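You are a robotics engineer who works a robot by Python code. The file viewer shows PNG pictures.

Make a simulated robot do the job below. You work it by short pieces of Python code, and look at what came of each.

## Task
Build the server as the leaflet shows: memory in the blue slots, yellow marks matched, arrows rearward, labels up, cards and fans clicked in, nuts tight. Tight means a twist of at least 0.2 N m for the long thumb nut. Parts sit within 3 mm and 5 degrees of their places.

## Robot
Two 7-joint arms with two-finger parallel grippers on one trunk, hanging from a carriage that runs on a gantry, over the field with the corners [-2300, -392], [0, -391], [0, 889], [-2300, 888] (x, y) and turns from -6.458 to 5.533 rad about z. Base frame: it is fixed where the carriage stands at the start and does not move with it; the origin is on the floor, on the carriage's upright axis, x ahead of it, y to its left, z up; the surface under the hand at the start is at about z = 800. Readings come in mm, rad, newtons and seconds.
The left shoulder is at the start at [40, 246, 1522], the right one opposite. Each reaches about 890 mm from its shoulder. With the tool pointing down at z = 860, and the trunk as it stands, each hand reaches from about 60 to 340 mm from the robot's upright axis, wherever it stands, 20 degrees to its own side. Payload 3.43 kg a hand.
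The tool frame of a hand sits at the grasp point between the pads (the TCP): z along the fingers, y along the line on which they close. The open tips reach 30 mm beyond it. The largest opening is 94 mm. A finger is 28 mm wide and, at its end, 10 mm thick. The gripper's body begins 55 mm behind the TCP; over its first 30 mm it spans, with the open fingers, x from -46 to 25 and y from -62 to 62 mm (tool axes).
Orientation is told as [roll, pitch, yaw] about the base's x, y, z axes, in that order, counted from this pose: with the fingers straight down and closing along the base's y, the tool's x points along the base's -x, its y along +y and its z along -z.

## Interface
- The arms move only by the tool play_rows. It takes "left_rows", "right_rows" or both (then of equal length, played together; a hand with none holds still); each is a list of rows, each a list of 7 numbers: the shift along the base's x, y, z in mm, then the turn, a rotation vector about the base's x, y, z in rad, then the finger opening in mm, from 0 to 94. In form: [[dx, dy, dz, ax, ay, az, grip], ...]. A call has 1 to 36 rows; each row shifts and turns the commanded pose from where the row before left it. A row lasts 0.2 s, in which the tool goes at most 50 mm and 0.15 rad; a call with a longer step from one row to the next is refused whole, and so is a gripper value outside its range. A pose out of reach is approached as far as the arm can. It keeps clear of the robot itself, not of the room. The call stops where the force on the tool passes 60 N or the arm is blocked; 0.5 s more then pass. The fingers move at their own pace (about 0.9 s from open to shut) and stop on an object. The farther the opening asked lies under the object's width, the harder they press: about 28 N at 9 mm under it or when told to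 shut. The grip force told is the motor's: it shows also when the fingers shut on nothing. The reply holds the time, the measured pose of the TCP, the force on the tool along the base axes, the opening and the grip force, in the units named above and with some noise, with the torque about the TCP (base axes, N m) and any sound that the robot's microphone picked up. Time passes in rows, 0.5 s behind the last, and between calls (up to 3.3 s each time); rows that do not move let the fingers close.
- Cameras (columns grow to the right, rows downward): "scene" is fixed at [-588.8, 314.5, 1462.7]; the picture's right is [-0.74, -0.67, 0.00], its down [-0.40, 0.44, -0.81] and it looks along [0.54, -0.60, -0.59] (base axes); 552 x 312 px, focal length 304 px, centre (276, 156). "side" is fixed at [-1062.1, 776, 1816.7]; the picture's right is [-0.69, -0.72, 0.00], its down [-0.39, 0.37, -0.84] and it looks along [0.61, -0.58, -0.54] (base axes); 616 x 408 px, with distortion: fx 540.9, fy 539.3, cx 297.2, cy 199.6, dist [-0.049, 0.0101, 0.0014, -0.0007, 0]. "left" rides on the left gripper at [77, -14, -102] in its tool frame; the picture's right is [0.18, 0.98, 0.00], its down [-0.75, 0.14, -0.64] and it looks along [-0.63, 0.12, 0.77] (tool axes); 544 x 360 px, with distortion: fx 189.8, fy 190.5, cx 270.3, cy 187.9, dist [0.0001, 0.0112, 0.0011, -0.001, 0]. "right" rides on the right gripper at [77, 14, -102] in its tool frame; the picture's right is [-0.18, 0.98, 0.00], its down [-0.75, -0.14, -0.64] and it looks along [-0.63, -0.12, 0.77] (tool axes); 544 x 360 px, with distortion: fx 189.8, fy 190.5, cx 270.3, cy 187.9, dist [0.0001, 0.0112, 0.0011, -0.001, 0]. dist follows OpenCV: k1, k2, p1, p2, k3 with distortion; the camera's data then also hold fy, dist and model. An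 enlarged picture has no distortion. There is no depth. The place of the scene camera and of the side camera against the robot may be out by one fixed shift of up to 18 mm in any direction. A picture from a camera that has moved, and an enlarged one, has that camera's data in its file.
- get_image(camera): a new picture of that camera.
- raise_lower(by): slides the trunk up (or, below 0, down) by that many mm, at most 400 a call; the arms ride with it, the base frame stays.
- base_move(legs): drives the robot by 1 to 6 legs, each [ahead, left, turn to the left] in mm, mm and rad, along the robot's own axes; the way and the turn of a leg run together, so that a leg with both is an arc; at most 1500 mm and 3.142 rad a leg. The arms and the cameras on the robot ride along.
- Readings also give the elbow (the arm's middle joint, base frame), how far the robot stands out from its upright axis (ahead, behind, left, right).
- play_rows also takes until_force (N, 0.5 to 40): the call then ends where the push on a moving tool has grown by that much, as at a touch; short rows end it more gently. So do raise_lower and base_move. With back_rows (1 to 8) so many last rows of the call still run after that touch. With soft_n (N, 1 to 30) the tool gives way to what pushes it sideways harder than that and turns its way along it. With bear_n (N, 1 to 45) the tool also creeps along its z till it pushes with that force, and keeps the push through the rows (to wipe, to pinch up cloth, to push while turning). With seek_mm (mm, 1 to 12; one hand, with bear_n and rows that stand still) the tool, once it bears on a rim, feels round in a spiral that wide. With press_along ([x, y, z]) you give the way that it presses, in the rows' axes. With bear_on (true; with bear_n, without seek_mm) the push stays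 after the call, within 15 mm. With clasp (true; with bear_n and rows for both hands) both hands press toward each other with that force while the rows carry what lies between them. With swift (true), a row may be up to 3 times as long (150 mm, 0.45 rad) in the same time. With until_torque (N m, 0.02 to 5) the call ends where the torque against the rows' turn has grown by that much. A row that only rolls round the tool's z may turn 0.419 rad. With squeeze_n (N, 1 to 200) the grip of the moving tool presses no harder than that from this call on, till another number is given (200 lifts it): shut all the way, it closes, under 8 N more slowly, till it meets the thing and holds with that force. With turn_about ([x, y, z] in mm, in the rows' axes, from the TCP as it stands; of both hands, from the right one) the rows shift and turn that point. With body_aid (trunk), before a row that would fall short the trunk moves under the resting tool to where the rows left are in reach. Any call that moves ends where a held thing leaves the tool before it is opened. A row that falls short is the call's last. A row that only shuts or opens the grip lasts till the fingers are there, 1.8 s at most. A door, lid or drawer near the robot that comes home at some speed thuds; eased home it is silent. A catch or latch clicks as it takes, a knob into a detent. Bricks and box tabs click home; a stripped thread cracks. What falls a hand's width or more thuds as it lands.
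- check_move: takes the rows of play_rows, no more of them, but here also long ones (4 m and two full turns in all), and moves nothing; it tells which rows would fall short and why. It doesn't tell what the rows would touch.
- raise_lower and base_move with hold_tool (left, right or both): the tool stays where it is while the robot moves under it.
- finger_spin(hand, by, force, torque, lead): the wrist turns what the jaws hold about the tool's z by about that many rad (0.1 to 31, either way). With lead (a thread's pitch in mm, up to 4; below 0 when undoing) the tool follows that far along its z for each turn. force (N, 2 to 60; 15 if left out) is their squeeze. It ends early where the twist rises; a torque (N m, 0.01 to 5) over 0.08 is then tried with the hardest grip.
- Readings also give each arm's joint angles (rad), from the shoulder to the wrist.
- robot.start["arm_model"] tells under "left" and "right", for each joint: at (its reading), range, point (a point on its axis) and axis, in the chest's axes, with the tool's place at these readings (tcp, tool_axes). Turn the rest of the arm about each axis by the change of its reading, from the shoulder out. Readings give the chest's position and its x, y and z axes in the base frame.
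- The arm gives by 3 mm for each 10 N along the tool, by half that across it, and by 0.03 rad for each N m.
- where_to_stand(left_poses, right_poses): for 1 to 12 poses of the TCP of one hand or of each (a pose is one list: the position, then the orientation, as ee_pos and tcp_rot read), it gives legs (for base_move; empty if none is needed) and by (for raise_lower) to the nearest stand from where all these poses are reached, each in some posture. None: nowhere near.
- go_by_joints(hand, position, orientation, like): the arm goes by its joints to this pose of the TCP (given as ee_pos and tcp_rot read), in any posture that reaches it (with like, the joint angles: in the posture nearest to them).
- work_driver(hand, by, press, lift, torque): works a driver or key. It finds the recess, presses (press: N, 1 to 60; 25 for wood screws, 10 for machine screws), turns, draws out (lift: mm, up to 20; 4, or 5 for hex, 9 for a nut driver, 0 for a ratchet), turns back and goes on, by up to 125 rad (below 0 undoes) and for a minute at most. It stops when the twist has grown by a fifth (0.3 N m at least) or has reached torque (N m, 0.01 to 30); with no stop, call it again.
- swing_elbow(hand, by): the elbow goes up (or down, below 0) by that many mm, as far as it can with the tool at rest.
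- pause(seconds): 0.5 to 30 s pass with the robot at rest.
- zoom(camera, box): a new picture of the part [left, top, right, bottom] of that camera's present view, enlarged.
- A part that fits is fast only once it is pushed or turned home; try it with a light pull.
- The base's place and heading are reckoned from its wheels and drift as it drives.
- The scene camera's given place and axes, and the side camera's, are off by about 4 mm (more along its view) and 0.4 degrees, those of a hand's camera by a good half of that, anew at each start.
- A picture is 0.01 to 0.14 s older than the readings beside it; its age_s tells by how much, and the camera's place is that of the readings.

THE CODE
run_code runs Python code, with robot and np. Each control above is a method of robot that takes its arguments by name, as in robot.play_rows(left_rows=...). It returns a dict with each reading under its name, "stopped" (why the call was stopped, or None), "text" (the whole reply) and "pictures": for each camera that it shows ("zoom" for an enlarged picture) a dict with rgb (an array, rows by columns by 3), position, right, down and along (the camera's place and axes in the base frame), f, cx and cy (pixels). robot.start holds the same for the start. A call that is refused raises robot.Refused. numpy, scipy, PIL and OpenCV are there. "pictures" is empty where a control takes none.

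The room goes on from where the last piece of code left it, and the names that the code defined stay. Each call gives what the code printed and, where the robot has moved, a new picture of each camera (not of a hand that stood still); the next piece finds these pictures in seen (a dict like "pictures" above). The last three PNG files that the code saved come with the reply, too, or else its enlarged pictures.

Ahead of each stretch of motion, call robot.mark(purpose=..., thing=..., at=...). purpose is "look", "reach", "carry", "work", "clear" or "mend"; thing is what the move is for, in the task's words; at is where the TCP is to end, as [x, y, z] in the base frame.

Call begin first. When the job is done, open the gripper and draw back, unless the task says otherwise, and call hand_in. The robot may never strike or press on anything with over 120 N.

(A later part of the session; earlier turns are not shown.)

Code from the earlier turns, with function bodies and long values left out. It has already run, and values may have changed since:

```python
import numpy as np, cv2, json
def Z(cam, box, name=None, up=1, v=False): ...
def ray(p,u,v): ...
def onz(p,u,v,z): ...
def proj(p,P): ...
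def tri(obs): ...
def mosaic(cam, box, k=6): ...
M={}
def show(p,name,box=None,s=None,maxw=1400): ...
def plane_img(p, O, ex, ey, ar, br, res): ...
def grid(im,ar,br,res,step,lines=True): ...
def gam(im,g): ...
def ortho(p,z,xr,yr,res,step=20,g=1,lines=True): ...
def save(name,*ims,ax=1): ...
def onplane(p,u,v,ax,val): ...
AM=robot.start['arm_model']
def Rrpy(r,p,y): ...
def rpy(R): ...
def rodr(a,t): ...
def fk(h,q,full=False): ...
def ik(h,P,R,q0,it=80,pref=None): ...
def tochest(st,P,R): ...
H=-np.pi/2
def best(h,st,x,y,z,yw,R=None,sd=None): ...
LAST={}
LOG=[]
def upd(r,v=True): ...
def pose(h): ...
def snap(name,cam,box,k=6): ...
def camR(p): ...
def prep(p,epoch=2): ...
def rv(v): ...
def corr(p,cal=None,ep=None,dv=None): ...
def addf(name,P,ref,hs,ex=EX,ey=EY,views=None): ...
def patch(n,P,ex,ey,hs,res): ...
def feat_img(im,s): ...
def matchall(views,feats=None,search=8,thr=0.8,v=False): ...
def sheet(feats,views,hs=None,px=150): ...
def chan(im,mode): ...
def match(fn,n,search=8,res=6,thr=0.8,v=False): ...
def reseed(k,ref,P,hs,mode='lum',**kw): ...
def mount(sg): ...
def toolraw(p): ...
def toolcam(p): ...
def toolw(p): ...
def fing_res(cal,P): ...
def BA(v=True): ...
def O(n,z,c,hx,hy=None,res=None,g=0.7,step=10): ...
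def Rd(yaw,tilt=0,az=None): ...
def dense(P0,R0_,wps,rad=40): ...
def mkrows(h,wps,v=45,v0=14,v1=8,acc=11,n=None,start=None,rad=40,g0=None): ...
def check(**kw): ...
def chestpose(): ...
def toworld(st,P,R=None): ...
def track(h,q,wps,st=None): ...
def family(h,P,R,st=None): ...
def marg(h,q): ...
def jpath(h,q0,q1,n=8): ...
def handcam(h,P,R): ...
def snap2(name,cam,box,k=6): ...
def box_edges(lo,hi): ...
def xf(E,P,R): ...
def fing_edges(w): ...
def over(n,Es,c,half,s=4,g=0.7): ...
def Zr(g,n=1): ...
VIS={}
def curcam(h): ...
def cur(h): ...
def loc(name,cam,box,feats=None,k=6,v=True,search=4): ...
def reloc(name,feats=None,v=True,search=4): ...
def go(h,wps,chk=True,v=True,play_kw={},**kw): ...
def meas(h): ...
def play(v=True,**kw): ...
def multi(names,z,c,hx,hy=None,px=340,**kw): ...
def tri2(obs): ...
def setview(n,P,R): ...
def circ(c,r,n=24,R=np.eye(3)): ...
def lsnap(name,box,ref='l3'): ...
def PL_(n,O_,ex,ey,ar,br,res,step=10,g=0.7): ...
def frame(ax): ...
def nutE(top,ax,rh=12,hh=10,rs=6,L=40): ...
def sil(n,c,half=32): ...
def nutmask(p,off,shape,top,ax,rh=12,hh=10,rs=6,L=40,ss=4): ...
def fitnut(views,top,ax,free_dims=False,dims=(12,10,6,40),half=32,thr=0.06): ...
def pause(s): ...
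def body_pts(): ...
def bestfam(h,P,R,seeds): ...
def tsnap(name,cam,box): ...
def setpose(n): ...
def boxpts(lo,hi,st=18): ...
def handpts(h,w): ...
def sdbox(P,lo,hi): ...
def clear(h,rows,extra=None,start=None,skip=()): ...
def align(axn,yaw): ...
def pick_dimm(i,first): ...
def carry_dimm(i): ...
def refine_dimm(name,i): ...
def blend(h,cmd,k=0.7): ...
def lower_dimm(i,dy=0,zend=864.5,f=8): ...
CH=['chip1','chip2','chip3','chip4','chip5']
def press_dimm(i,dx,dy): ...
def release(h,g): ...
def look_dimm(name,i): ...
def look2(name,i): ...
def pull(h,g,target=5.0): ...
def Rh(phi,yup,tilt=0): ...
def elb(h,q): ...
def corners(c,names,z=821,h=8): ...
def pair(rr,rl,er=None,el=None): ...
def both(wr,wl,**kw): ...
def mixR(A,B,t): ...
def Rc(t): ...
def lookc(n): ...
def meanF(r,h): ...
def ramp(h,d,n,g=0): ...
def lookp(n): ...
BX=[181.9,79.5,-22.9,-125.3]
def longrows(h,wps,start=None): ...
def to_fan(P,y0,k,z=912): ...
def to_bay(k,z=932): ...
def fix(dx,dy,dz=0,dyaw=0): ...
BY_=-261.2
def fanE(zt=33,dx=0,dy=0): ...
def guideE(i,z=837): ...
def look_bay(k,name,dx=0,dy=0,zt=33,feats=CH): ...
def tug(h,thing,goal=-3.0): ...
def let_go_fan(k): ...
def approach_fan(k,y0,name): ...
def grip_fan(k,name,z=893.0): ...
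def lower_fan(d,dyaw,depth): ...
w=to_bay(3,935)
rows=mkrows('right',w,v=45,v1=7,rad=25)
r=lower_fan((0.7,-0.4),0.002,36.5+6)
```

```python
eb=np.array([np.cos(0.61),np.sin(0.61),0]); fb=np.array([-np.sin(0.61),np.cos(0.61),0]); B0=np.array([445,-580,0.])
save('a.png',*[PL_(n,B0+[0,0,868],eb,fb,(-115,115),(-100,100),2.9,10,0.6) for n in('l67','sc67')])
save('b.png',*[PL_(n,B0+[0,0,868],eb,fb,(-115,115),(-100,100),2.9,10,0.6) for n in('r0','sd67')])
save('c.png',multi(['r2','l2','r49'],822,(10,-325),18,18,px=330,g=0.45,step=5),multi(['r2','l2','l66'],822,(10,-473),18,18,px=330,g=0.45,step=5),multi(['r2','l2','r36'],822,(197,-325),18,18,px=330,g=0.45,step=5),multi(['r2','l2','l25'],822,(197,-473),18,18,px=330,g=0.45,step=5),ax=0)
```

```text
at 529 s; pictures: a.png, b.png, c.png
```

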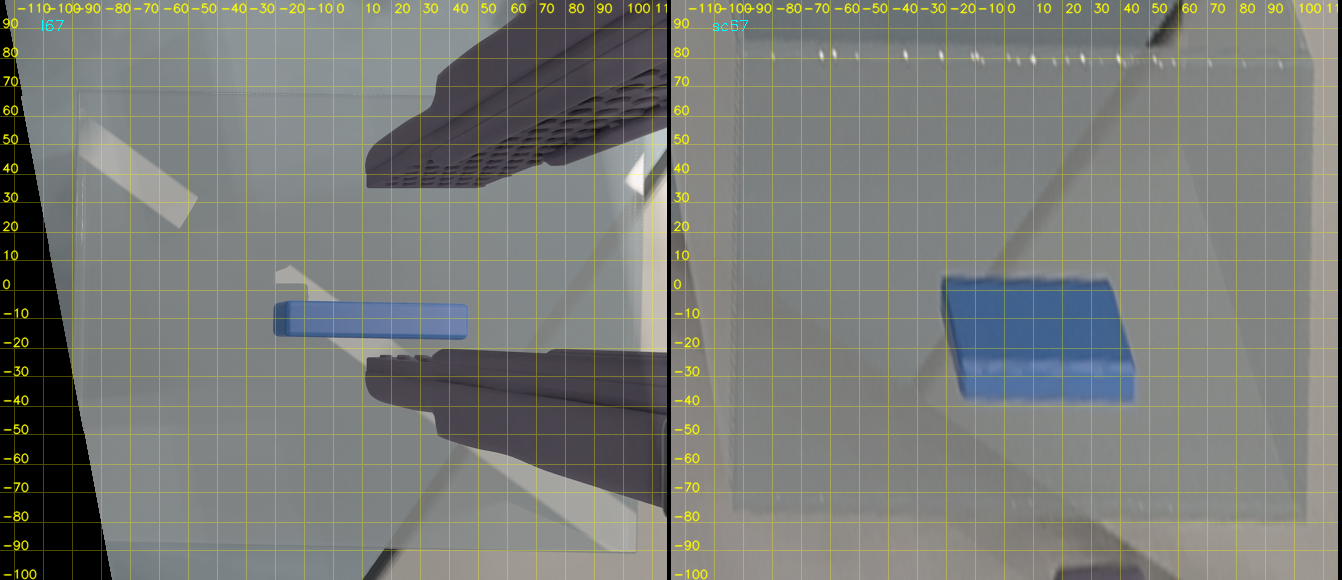

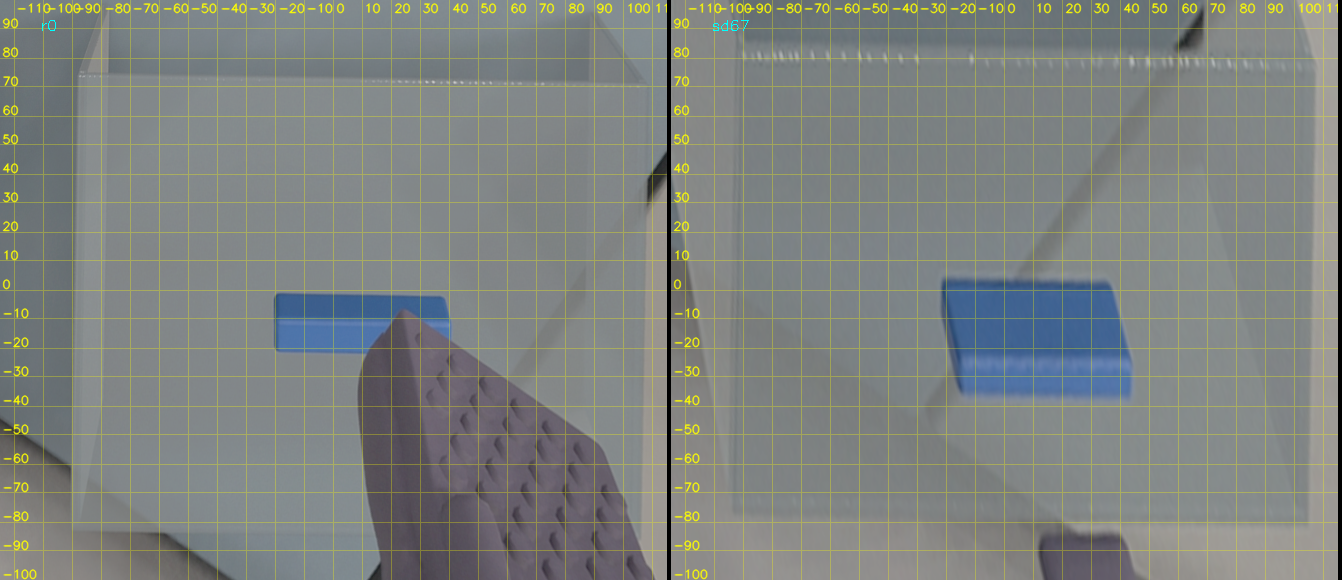

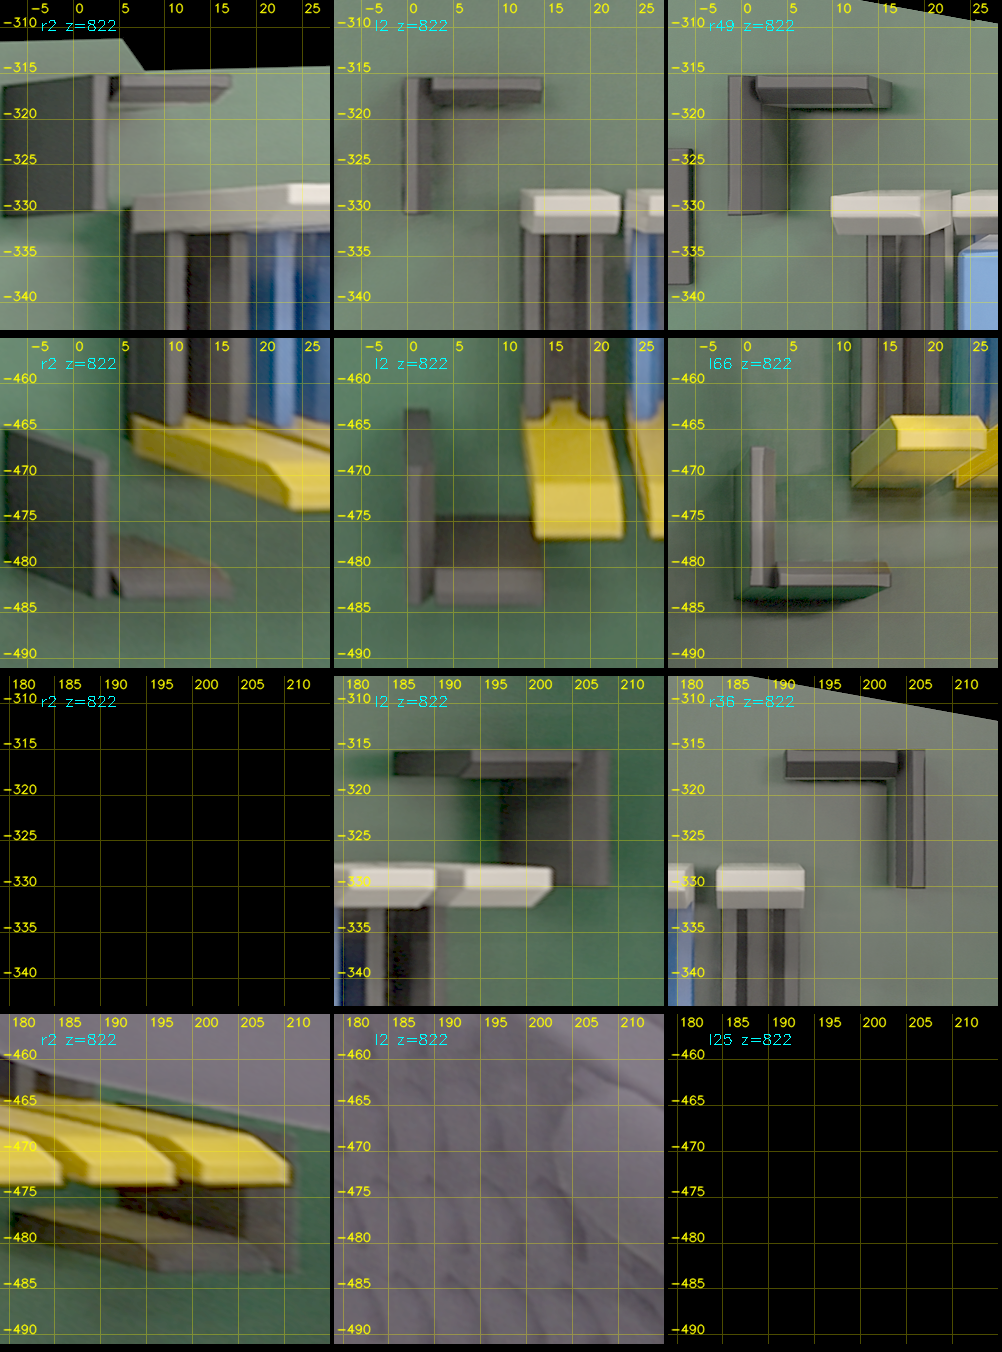

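```python
def fam_summary(h,P,R,st=None):
    F=family(h,np.array(P,float),R,st); rg=np.array(AM[h]['range'])
    if not F: return 'none'
    m=[np.minimum(q-rg[:,0],rg[:,1]-q).min() for q in F]; q=F[int(np.argmax(m))]
    return '%d postures, best margin %.2f q %s elbow %s'%(len(F),max(m),q,toworld(st or chestpose(),fk(h,q,True)[2][3]).round())
print([l for l in LOG[-1].split('\n') if 'stands out' in l or 'trunk' in l])
st0=chestpose()
for dy in(0,150,300):
    st=(st0[0],st0[1]+dy,st0[2],st0[3]); print('base back by',dy)
    for x in(BX[0],BX[1],BX[3]):
        for y in(30,-95):
            print('  ',x,y,fam_summary('left',(x,y,880),Rd(np.pi/2),st))
save('a.png',O('r0',817,(400,-265),140,190,res=2.6,step=20),O('l3',817,(400,-265),140,190,res=2.6,step=20))
```

```text
['trunk travel left (down, up): [-676.0, 105.0]', 'stands out: [634.0, 94.0, 428.0, 520.0]']
base back by 0
   181.9 30 13 postures, best margin 0.69 q [-0.23  0.84 -1.75  1.82  0.61 -0.92 -2.16] elbow [ 461.   22. 1283.]
   181.9 -95 20 postures, best margin 0.61 q [-0.51  0.73 -1.    1.9   0.19 -1.03 -2.36] elbow [ 424.   72. 1280.]
   79.5 30 17 postures, best margin 0.66 q [-0.2   0.56 -1.86  1.7   0.8  -1.07 -2.25] elbow [ 384.   15. 1229.]
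   79.5 -95 22 postures, best margin 0.72 q [-0.22  0.56 -1.46  1.79  0.43 -1.18 -2.28] elbow [ 383.    8. 1226.]
   -125.3 30 20 postures, best margin 0.40 q [-0.15 -0.01 -2.01  1.25  0.51 -1.29 -1.82] elbow [ 203.  -28. 1191.]
   -125.3 -95 19 postures, best margin 0.42 q [-0.02  0.01 -1.74  1.35  0.1  -1.34 -1.7 ] elbow [ 218.  -78. 1184.]
base back by 150
   181.9 30 20 postures, best margin 0.62 q [ 0.29  0.81 -1.82  1.89 -0.22 -1.04 -1.41] elbow [ 478.   45. 1275.]
   181.9 -95 23 postures, best margin 0.75 q [ 0.03  0.65 -1.08  1.76 -0.7  -1.07 -1.54] elbow [ 431.   81. 1238.]
   79.5 30 22 postures, best margin 0.73 q [ 0.29  0.52 -1.83  1.79 -0.43 -1.19 -1.15] elbow [ 401.   16. 1224.]
   79.5 -95 24 postures, best margin 0.78 q [ 0.05  0.43 -1.18  1.67 -0.63 -1.22 -1.53] elbow [ 363.   61. 1204.]
   -125.3 30 20 postures, best margin 0.41 q [-0.01  0.01 -1.68  1.34  0.06 -1.34 -1.73] elbow [ 217.   67. 1184.]
   -125.3 -95 17 postures, best margin 0.32 q [ 0.06 -0.08 -1.39  1.23 -0.19 -1.32 -1.77] elbow [ 194.   26. 1189.]
base back by 300
   181.9 30 23 postures, best margin 0.79 q [-0.14  0.53 -0.8   1.73 -0.68 -1.15 -1.82] elbow [ 391.  265. 1220.]
   181.9 -95 26 postures, best margin 0.64 q [ 0.06  0.28 -0.6   1.43 -0.82 -1.21 -1.95] elbow [ 330.  188. 1195.]
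   79.5 30 24 postures, best margin 0.76 q [-0.    0.38 -1.06  1.63 -0.6  -1.25 -1.68] elbow [ 346.  221. 1198.]
   79.5 -95 24 postures, best margin 0.57 q [ 0.26  0.19 -0.97  1.31 -0.9  -1.15 -1.55] elbow [ 305.  121. 1202.]
   -125.3 30 17 postures, best margin 0.29 q [ 0.09 -0.11 -1.34  1.18 -0.25 -1.31 -1.77] elbow [ 187.  164. 1192.]
   -125.3 -95 10 postures, best margin 0.09 q [ 0.26 -0.31 -1.11  0.83 -0.28 -1.21 -1.95] elbow [ 139.   96. 1223.]
at 529 s; pictures: a.png
```

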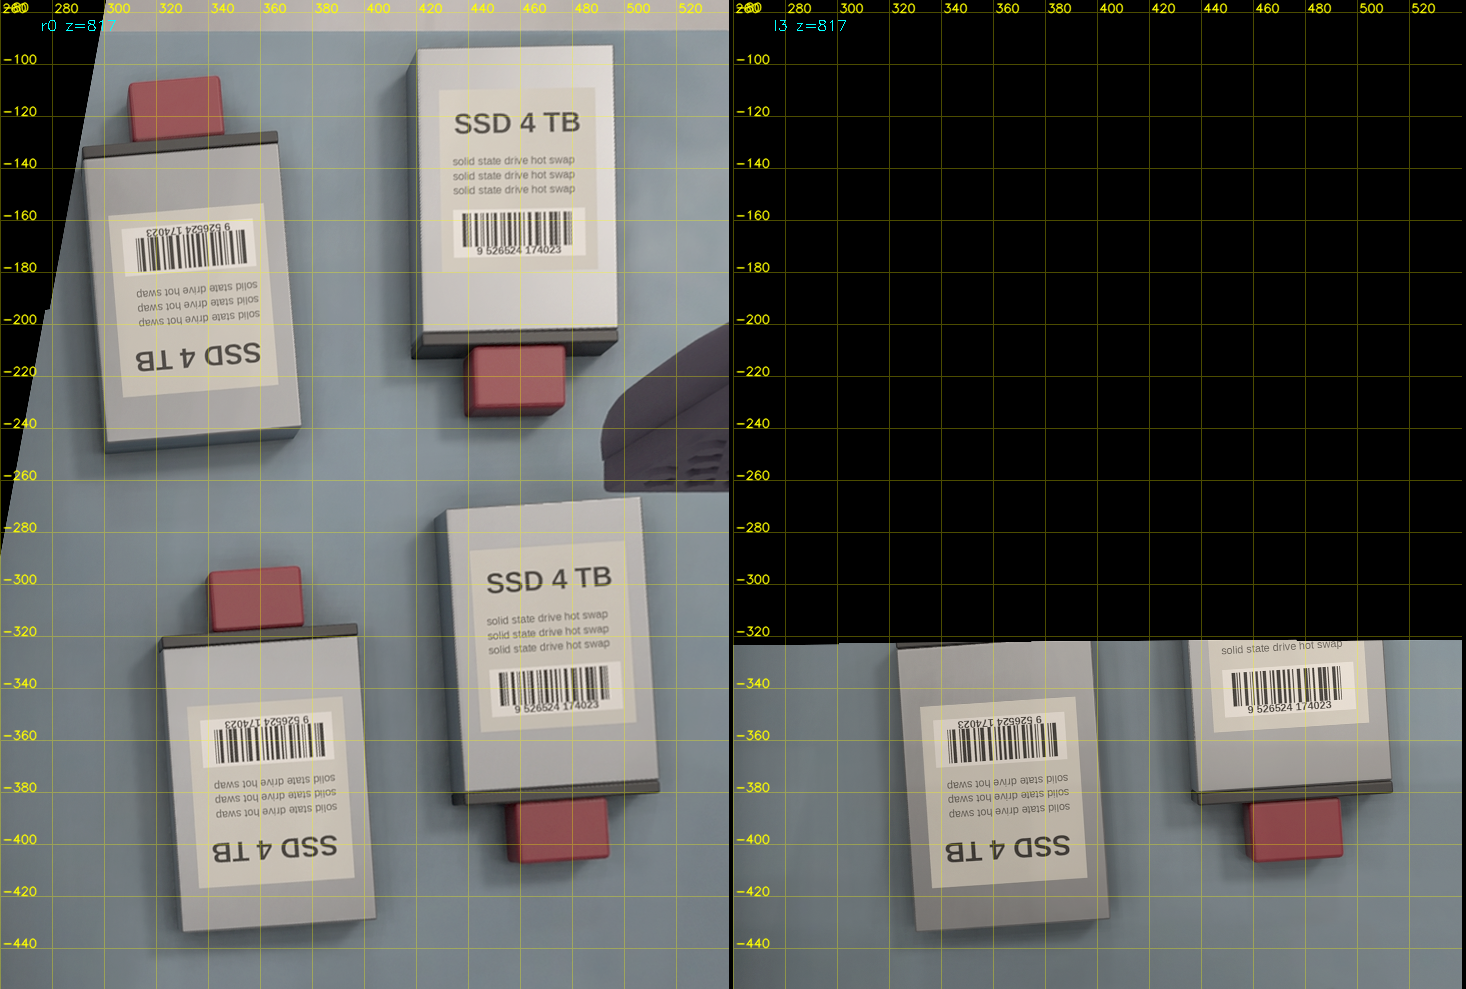

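```python
from matplotlib.path import Path as MP
```

```text
Traceback (most recent call last):
  File "code176", line 1, in <module>
    from matplotlib.path import Path as MP
ModuleNotFoundError: No module named 'matplotlib'
at 529 s; pictures: none, as the robot has not moved
```

```python
occ=[np.array([(102,302),(135,243),(405,213),(447,277),(480,330),(490,360),(70,360)],np.float32),np.array([(197,235),(235,147),(305,136),(342,215)],np.float32)]
def vis(P,R,pts,h='right'):
    c=handcam(h,P,R); uv=proj(c,pts); out=[]
    for u_,v_ in uv:
        d=min(u_,v_,544-u_,360-v_,*[-cv2.pointPolygonTest(o,(float(u_),float(v_)),True) for o in occ]); out.append(int(d))
    return out,uv.round().astype(int).tolist(),c['position'].round()
noses=[(x+s,-105,862) for x in BX for s in(-38,38)]; gd=[(0,-315,825),(207,-315,825),(0,-482,825),(207,-482,825)]
q=np.array(LAST['right_joint angles']); P,R=cur('right')
for T_,yaw,tilt,az in(((-200,-270,1020),0,0.5,0),((-200,-270,1020),0.3,0.6,0.3),((-220,-260,1000),0,0.6,0),((-240,-220,990),-0.3,0.65,0.1),((-240,-250,1000),-0.2,0.6,0.2),((-250,-200,1000),-0.5,0.7,0.2)):
    R_=Rd(yaw,tilt,az); w=[((P[0],P[1],940),Rd(H)),(T_,R_)]; q1,m,_=track('right',q,w)
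    print(T_,yaw,tilt,az,vis(T_,R_,noses)[0],vis(T_,R_,gd)[0],vis(T_,R_,gd)[2],q1,m.min().round(2))
```

```text
(-200, -270, 1020) 0 0.5 0 [27, 17, 47, 32, 80, 54, 35, 92] [8, -34, 49, 0] [-316. -256. 1073.] [ 0.68  1.38 -2.07  2.28 -0.03 -0.38  0.37] 0.24
(-200, -270, 1020) 0.3 0.6 0.3 [-11, -22, 9, -7, 42, 16, 62, 55] [30, 0, 112, 54] [-320. -292. 1061.] [ 0.72  1.37 -1.99  2.21 -0.27 -0.16  0.22] 0.29
(-220, -260, 1000) 0 0.6 0 [24, 14, 41, 28, 71, 48, 52, 82] [8, -28, 52, 4] [-341. -246. 1041.] [ 0.67  1.38 -2.15  2.16  0.1  -0.17  0.3 ] 0.32
(-240, -220, 990) -0.3 0.65 0.1 [32, 27, 40, 33, 55, 43, 44, 63] [-8, -33, 27, -18] [-358. -189. 1032.] [ 0.49  1.4  -2.06  2.1   0.11 -0.04  0.55] 0.34
(-240, -250, 1000) -0.2 0.6 0.2 [27, 21, 39, 30, 58, 43, 45, 67] [-7, -38, 30, -14] [-358. -230. 1047.] [ 0.52  1.43 -1.93  2.14 -0.11 -0.09  0.55] 0.32
(-250, -200, 1000) -0.5 0.7 0.2 [32, 32, 34, 33, 48, 36, 43, 56] [-15, -34, 9, -25] [-364. -162. 1046.] [ 0.38  1.44 -1.96  2.1   0.04  0.05  0.74] 0.33
at 529 s; pictures: none, as the robot has not moved
```

```python
let_go_fan(3)
P,R=cur('right'); RW=Rd(-0.25,0.62,0.12); PW=np.array([-245,-230,1005.])
wr=[((P[0],P[1],945),Rd(H),30),(PW,RW,20)]
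BH=B0+eb*10.4-fb*10.6+[0,0,894]; yb=0.594
Pl,Rl=cur('left'); VIS['left']=(LAST['clock'],(Pl+[0,0,-2.5],Rl))
wl=[((BH[0],BH[1],925),Rd(yb),34),((BH[0],BH[1],897),Rd(yb),30)]
rr,rl=both(wr,wl,v=40); print(len(rr)); clear('right',rr); c=check(right_rows=rr,left_rows=rl)
robot.mark(purpose='reach',thing='air baffle',at=BH.tolist())
if 'every row' in c['text']:
    play(right_rows=rr,left_rows=rl)
    tsnap('l89','left',[0,0,544,260])
    save('a.png',PL_('l89T',[0,0,35],[0,1,0],[1,0,0],(-95,95),(-110,110),3.6,10,0.6),PL_('l89T',[0,0,21],[0,1,0],[1,0,0],(-25,25),(-40,45),9,5,0.6))
    snap2('sc89','scene',[195,65,285,135]); Pl,Rl=cur('left')
    save('b.png',over('sc89',[xf(fing_edges(30),Pl,Rl)],Pl+[0,0,-25],45,None,0.6))
```

```text
t 530.0 stopped: None
  > right joints allow a turn about the tool's z of: [3.142, -6.109]
  > stops so far: 1
  right [-122.3 -258.9  896.5] rpy [0.001, -0.001, -1.563] F [0.3, 0.3, -0.6] T [-0.03, 0.0, -0.01] w 30.4 gf 0.1 
     q [0.293, 0.738, -1.534, 1.876, -0.668, -1.045, 2.342]
  est right [-124.53 -259.94  896.44] [0.001, -0.001, -1.564] commanded (measured differs by [1.6 0.1 1.2])
16
right clear: {'wallR': (30, 1), 'cover': (23, 1), 'fan4': (2, 1)}
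check: every row is in reach
t 533.8 stopped: None
  > left joints allow a turn about the tool's z of: [0.0, 0.0]
  > right joints allow a turn about the tool's z of: [2.443, -3.491]
  > stops so far: 1
  left [ 457.8 -582.1  899.1] rpy [0.003, 0.005, 0.598] F [0.3, 0.2, 0.3] T [-0.02, -0.02, 0.01] w 30.4 gf 0.0 
     q [1.026, 0.18, -2.581, 0.26, -0.494, 0.667, -1.955]
  right [-244.2 -228.1 1004.4] rpy [0.257, -0.571, -0.332] F [-0.5, -0.5, -0.2] T [0.01, 0.0, -0.03] w 20.5 gf 0.1 
     q [0.466, 1.454, -1.974, 2.152, 0.021, -0.072, 0.522]
  base [-0.3, -97.0, -1.364] chest [-3.5, -96.0, 1524.2]
  est left [ 459.6  -582.73  897.  ] [0.0, 0.0, 0.594] commanded (measured differs by [-1.1  1.4  1.8])
  est right [-245. -230. 1005.] [0.253, -0.572, -0.325] commanded (measured differs by [-1.4  0.9 -1.1])
at 534 s; pictures: scene, right, left, side, a.png, b.png
```

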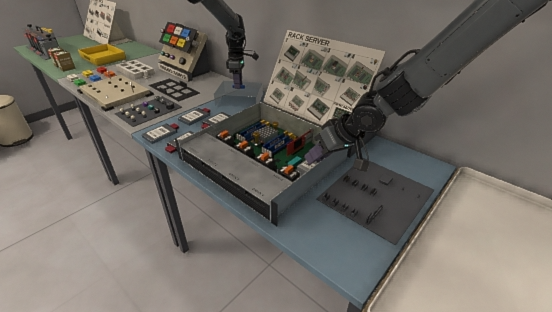

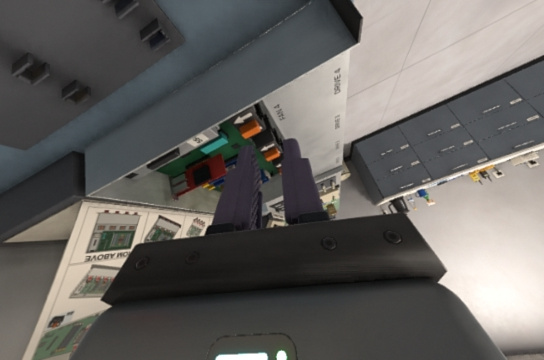

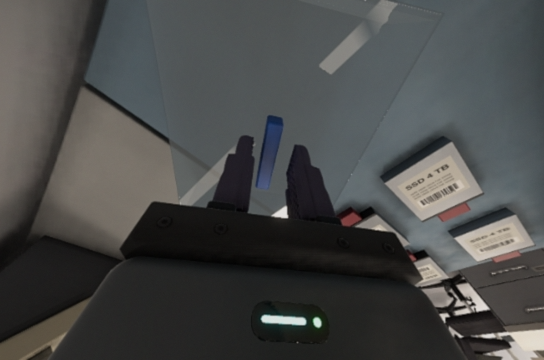

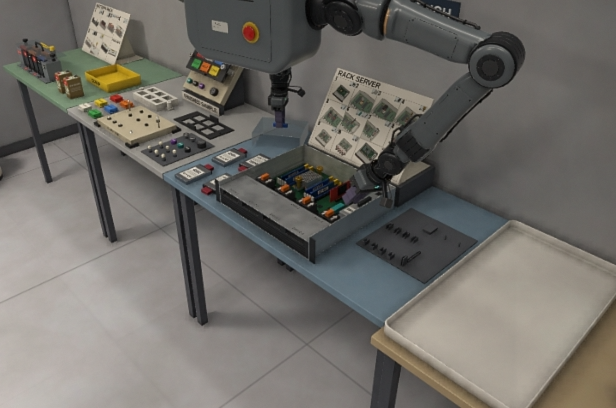

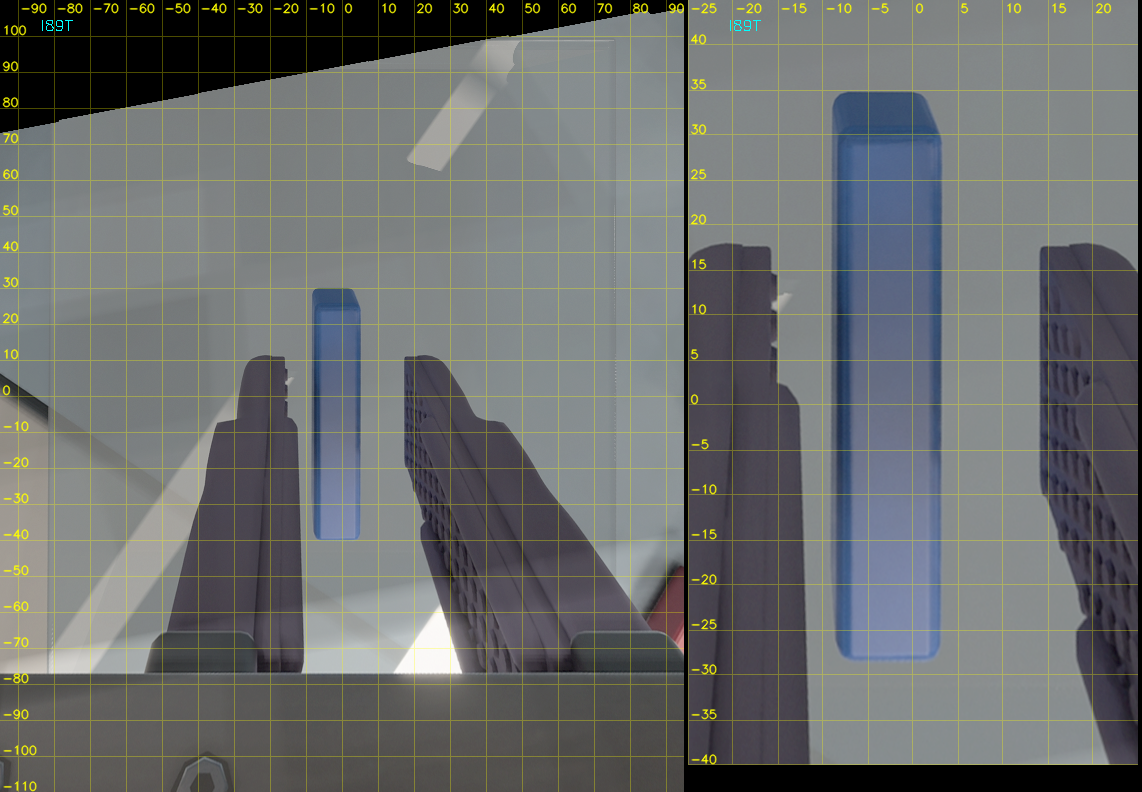

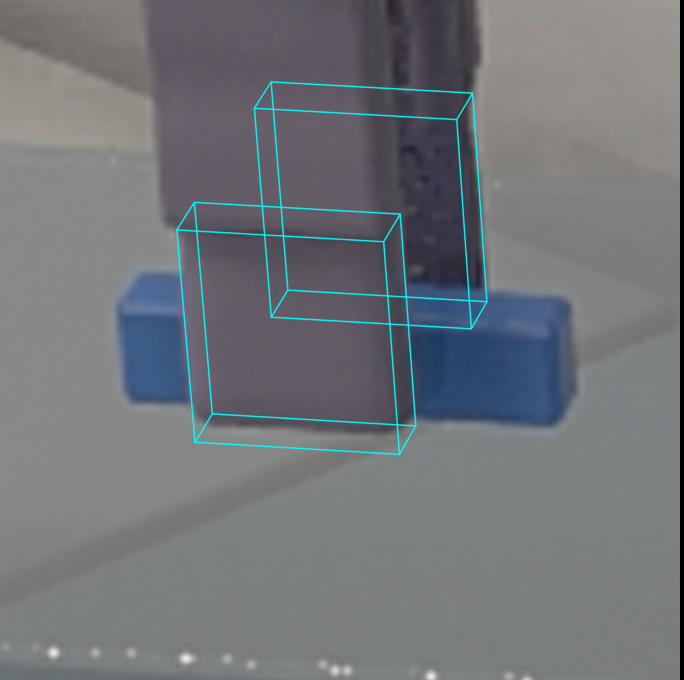

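```python
Pl,Rl=cur('left'); d=Rl@[0.3,-2.85,4.3]
rows=[[*(d/2),0,0,0,24]]*2; rows=[[float(x) for x in r_] for r_ in rows]; c=check(left_rows=rows)
play(left_rows=rows+Zr(0))
tsnap('l90','left',[0,0,544,260])
save('a.png',PL_('l90T',[0,0,32.5],[0,1,0],[1,0,0],(-95,95),(-110,110),3.6,10,0.6),PL_('l90T',[0,0,18.5],[0,1,0],[1,0,0],(-25,25),(-40,45),9,5,0.6))
bafT=np.r_[boxpts((-100,-80,32),(100,80,35),15),boxpts((-100,-80,32),(-97,80,92),12),boxpts((97,-80,32),(100,80,92),12)]
Pl,Rl=cur('left'); BG=np.array([103.2,-398.95])
wl=[((Pl[0]-5,Pl[1]+8,940),Rd(yb)),((Pl[0]-15,Pl[1]+50,995),Rd(yb-0.1)),((385,-415,1005),Rd(0.1)),((BG[0],BG[1],1005),Rd(0)),((BG[0],BG[1],930),Rd(0))]
rl=mkrows('left',wl,v=42,v0=8,v1=7,rad=30); print(len(rl)); clear('left',rl,extra=bafT,skip=('baffle',)); check(left_rows=rl)
```

```text
check: left hand would fall short: row 1 (row 1: joint 3 at its end (1 is at the shoulder); short by 5.0 mm and 0.0 rad; another posture of the arm reaches the last pose; with body_aid the robot looks for a place from which the rows are in reach)
t 534.5 stopped: None
  > left hand out of reach, approached as far as the arm can: row 1 (row 1: joint 3 at its end (1 is at the shoulder); short by 4.0 mm and 0.0 rad)
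  > left joints allow a turn about the tool's z of: [1.047, -4.887]
  > stops so far: 1
  left [ 457.9 -582.1  899.1] rpy [0.003, 0.005, 0.598] F [0.5, -0.2, -0.3] T [-0.02, 0.0, 0.01] w 24.4 gf 0.0 
     q [1.026, 0.18, -2.58, 0.262, -0.494, 0.667, -1.955]
  est left [ 459.69 -582.73  897.05] [-0.0, 0.0, 0.594] measured
18
left clear: {'table': (11, 1), 'wall': (33, 1), 'stand': (39, 8), 'wallL': (27, 9), 'wallB': (28, 9), 'heatsink': (43, 18), 'nutR': (27, 18), 'nutF': (27, 18), 'd1': (20, 17), 'd2': (44, 18), 'd3': (44, 18), 'd4': (20, 18), 'card': (34, 16), 'fan1': (40, 16), 'fan2': (42, 18), 'fan3': (39, 18), 'leaflet': (39, 9)}
check: every row is in reach
at 535 s; pictures: scene, left, side, a.png
```

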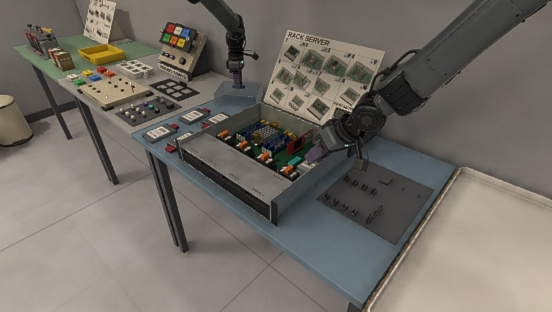

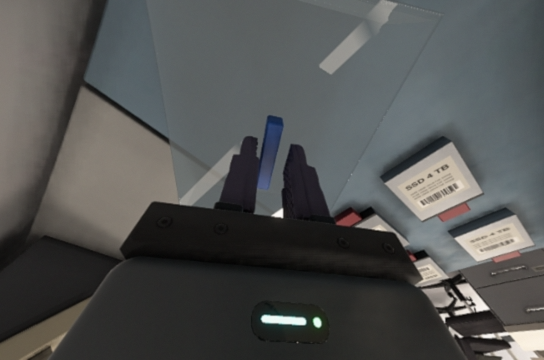

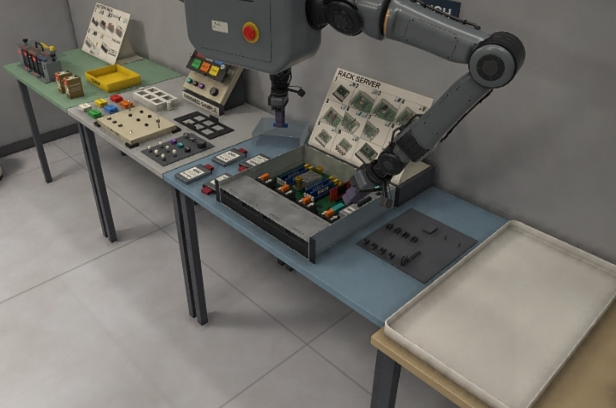

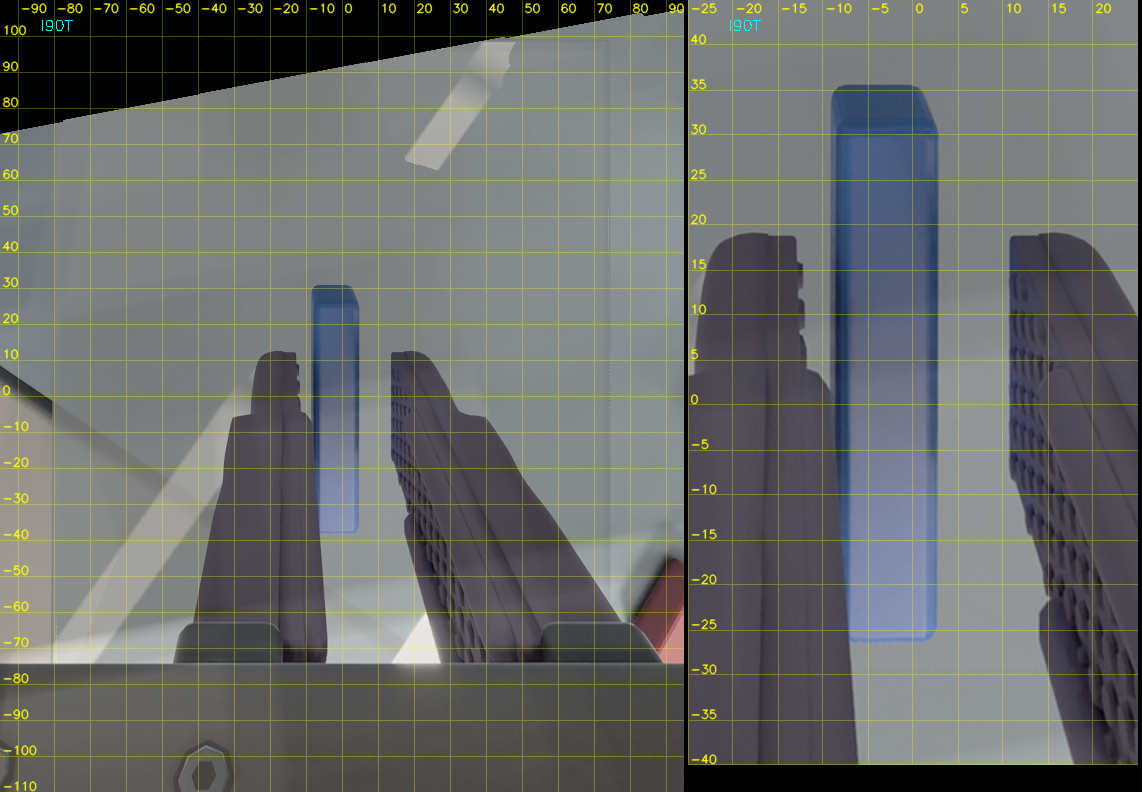

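```python
def trunk(by,hold=None):
    est={h:cur(h) for h in('left','right')}; m0={h:meas(h) for h in est}
    r=upd(robot.raise_lower(by=by,**({'hold_tool':hold} if hold else {})))
    for h,(P,R) in est.items():
        m1=meas(h); VIS[h]=(LAST['clock'],(P+m1[0]-m0[h][0],m1[1]@m0[h][1].T@R))
    return r
trunk(-14,'left')
tsnap('l91','left',[150,0,400,240])
save('a.png',PL_('l89T',[0,0,22.7],[0,1,0],[1,0,0],(-25,25),(-40,45),9,5,0.6),PL_('l91T',[0,0,22.7],[0,1,0],[1,0,0],(-25,25),(-40,45),9,5,0.6))
```

```text
t 535.5 stopped: None
  > stops so far: 1
  left [ 458.  -582.3  899.4] rpy [0.001, 0.005, 0.598] F [0.1, 0.0, -1.2] T [-0.01, 0.01, -0.04] w 24.4 gf 0.1 
     q [1.117, 0.257, -2.435, 0.443, -0.611, 0.527, -2.075]
  right [-244.2 -229.4  991.2] rpy [0.258, -0.572, -0.333] F [1.0, -0.2, -0.5] T [-0.02, 0.02, -0.01] w 20.5 gf 0.0 
     q [0.51, 1.457, -2.018, 2.157, 0.024, -0.073, 0.525]
  base [-0.3, -97.0, -1.364] chest [-2.0, -96.4, 1508.7]
at 536 s; pictures: scene, right, side, a.png
```

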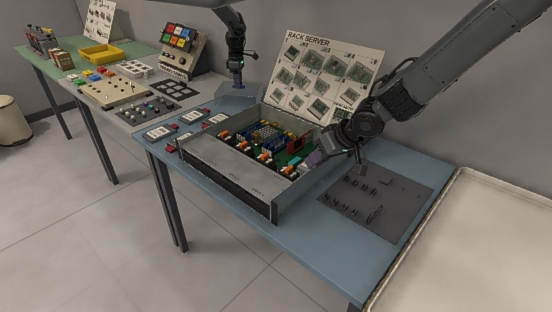

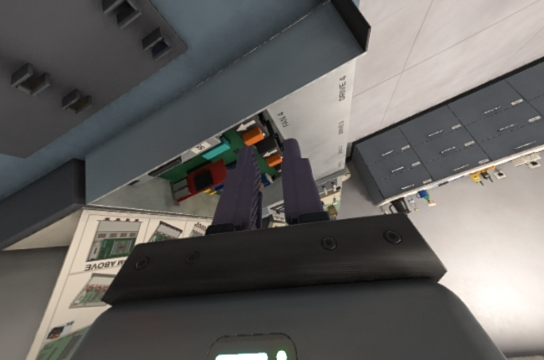

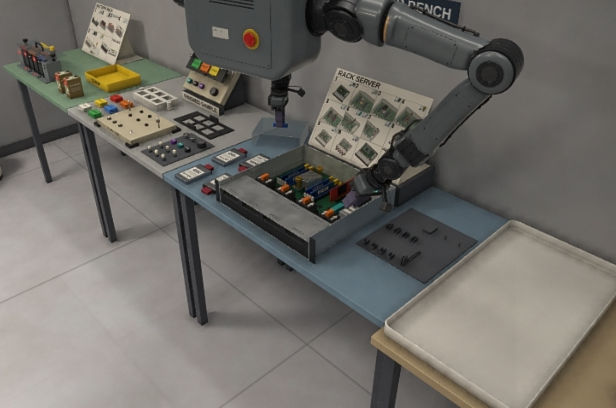

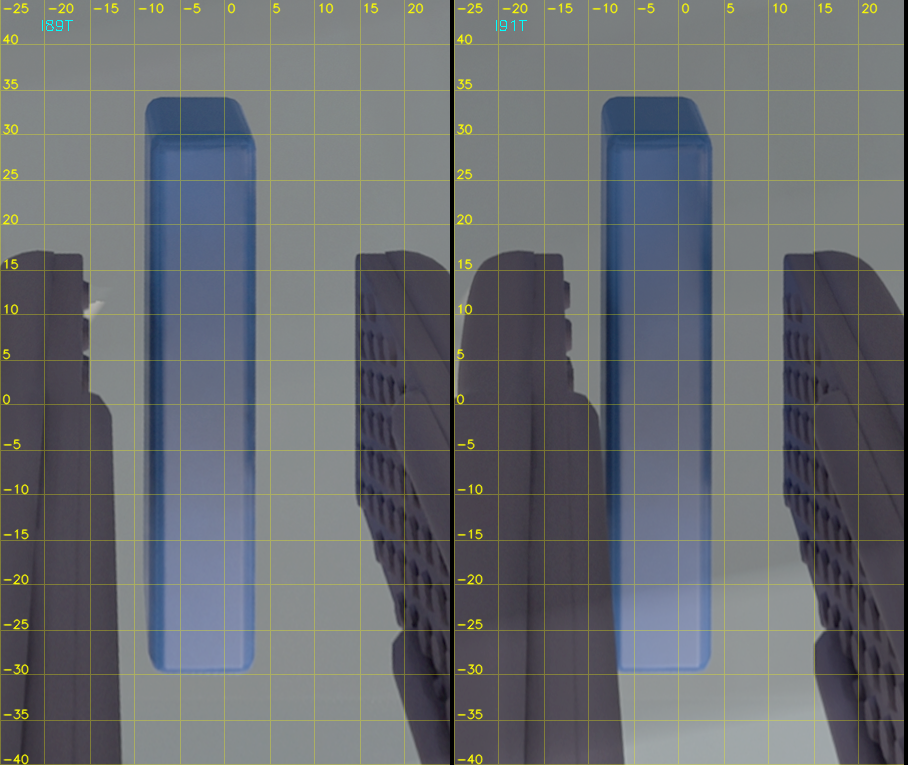

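```python
Pl,Rl=cur('left'); d=Rl@[0.3,-2.5,4.3]
rows=[[*(d/2),0,0,0,24]]*2; rows=[[float(x) for x in r_] for r_ in rows]; c=check(left_rows=rows)
if 'every row' in c['text']:
    play(left_rows=rows+Zr(0))
    tsnap('l92','left',[0,0,544,260])
    save('a.png',PL_('l92T',[0,0,32.5],[0,1,0],[1,0,0],(-95,95),(-110,110),3.6,10,0.6),PL_('l92T',[0,0,18.5],[0,1,0],[1,0,0],(-25,25),(-40,45),9,5,0.6))
    Pl,Rl=cur('left')
    wl=[((Pl[0]-3,Pl[1]+4,940),Rd(yb)),((Pl[0]-15,Pl[1]+50,995),Rd(yb-0.1)),((385,-415,1003),Rd(0.1)),((BG[0],BG[1],1000),Rd(0)),((BG[0],BG[1],930),Rd(0))]
    rl=mkrows('left',wl,v=42,v0=8,v1=7,rad=30); print(len(rl)); clear('left',rl,extra=bafT,skip=('baffle',)); check(left_rows=rl)
```

```text
check: every row is in reach
t 537.0 stopped: None
  > left joints allow a turn about the tool's z of: [1.047, -5.061]
  > stops so far: 1
  left [ 459.6 -585.2  894.8] rpy [0.001, 0.005, 0.594] F [-0.1, 0.3, 0.6] T [-0.08, 0.05, -0.04] w 11.6 gf 27.4 
     q [1.073, 0.211, -2.494, 0.333, -0.574, 0.606, -2.044]
  est left [ 460.98 -585.16  893.  ] [-0.001, 0.0, 0.594] commanded (measured differs by [ 0.2 -0.3 -0.2])
18
left clear: {'table': (7, 1), 'wall': (30, 1), 'stand': (39, 8), 'wallL': (23, 14), 'wallB': (26, 9), 'heatsink': (43, 18), 'nutR': (27, 18), 'nutF': (27, 18), 'd1': (20, 17), 'd2': (44, 18), 'd3': (44, 18), 'd4': (20, 18), 'card': (34, 16), 'fan1': (40, 16), 'fan2': (42, 18), 'fan3': (39, 18), 'leaflet': (38, 9)}
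check: every row is in reach
at 537 s; pictures: scene, left, side, a.png
```

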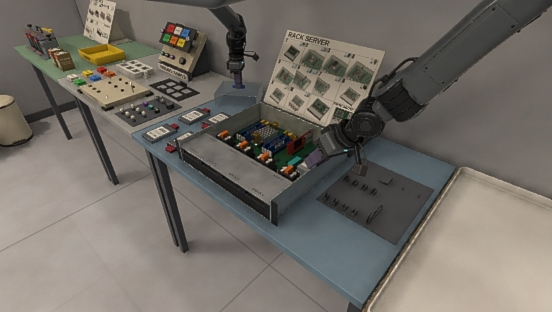

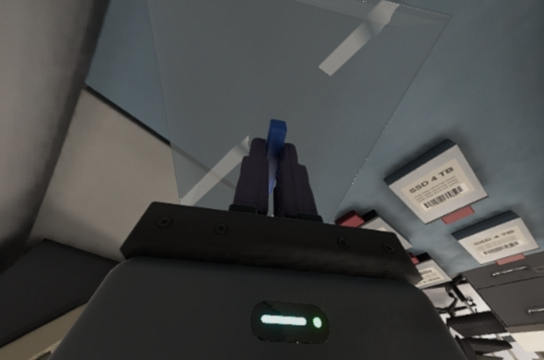

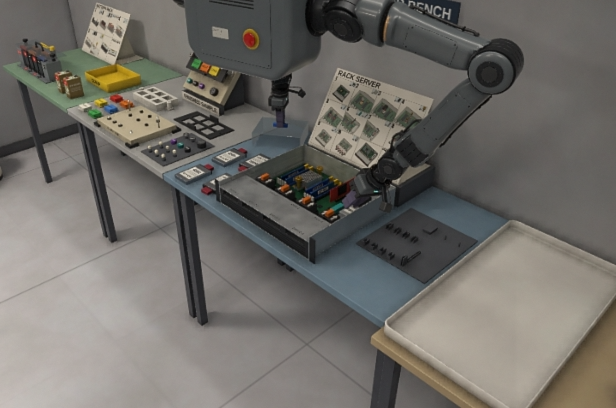

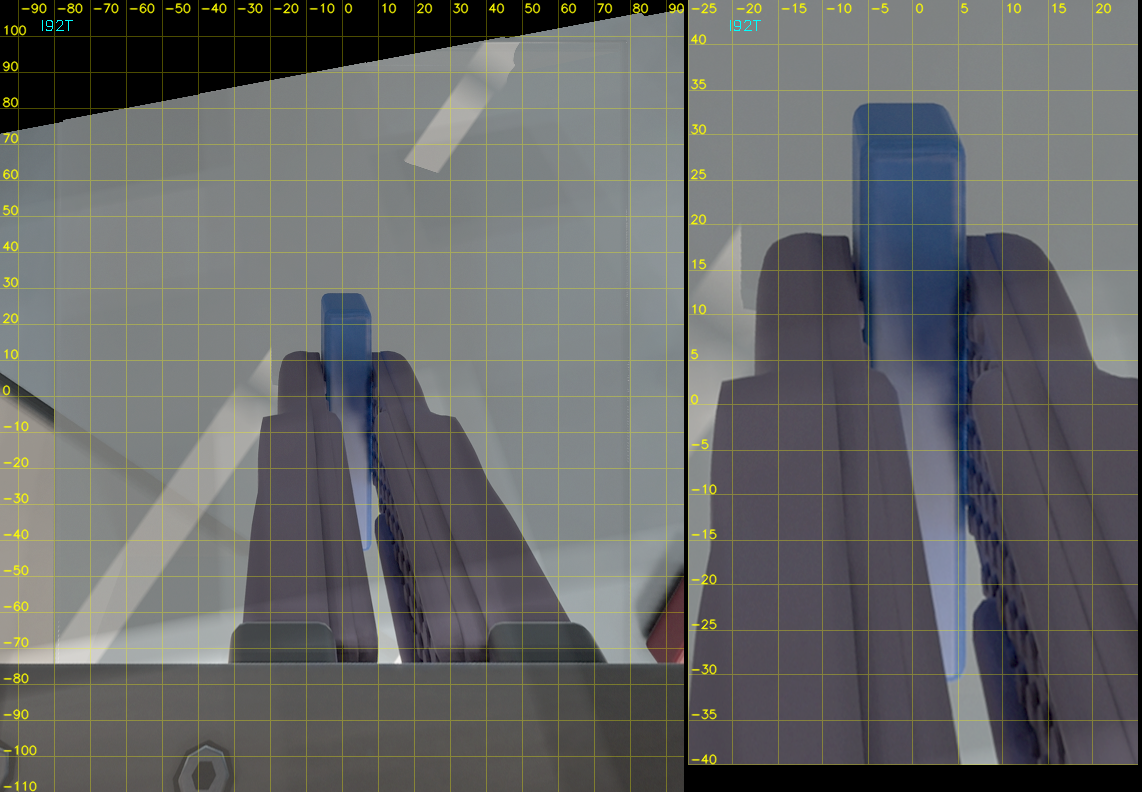

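```python
robot.mark(purpose='carry',thing='air baffle',at=[BG[0]-1,BG[1],904])
play(left_rows=rl)
bE=box_edges((-100.6,-79.7,32.5),(98.6,79.3,92.2))
def bgE(z=825.5):
    E=[]
    for sx in(-1,1):
        for sy in(-1,1):
            c=np.array([BG[0]+sx*103.65,BG[1]+sy*83.65,z]); E+=[(c,c-[sx*15,0,0]),(c,c-[0,sy*15,0]),(c,c-[0,0,z-811.7])]
    return E
def lookb(n):
    loc(n,'left',[0,0,544,260],feats=CH); P,R=cur('left')
    print('bottom corners',[(P+R@[a,b,92.2]).round(1).tolist() for a in(-100.6,98.6) for b in(-79.7,79.3)])
    snap2('sc'+n,'scene',[215,100,305,165])
    E=[xf(bE,P,R),bgE()]
    save('a.png',over(n,E,np.array([5,-322,830.]),30,None,0.6),over(n,E,np.array([200,-322,830.]),30,None,0.6))
    save('b.png',over('sc'+n,E,np.array([103,-399,850.]),140,None,0.6),over('sc'+n,E,np.array([5,-322,835.]),30,None,0.6))
lookb('l93')
```

```text
t 540.9 stopped: None
  > left joints allow a turn about the tool's z of: [1.222, -6.283]
  > stops so far: 1
  left [  99.9 -397.9  931.7] rpy [-0.001, 0.01, 0.004] F [-0.4, -0.9, -1.4] T [0.0, -0.02, 0.01] w 11.5 gf 28.3 
     q [1.147, 0.182, -2.112, 1.574, -0.939, -0.415, -1.976]
  est left [ 103.2  -398.95  930.  ] [-0.0, 0.0, -0.0] commanded (measured differs by [-2.2  0.2  0.1])
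l93 dv [-0.02  0.02 -0.64 -0.17 -0.32 -0.78] []
l93 tool [  99.96 -398.    932.36] rpy mrad [-0.83 10.32  4.78] raw [  99.93 -397.94  932.98] ee [  99.9 -397.9  931.7]
bottom corners [[200.0, -477.3, 839.2], [199.2, -318.3, 839.1], [0.8, -478.3, 841.2], [0.0, -319.3, 841.1]]
at 541 s; pictures: scene, left, side, a.png, b.png
```

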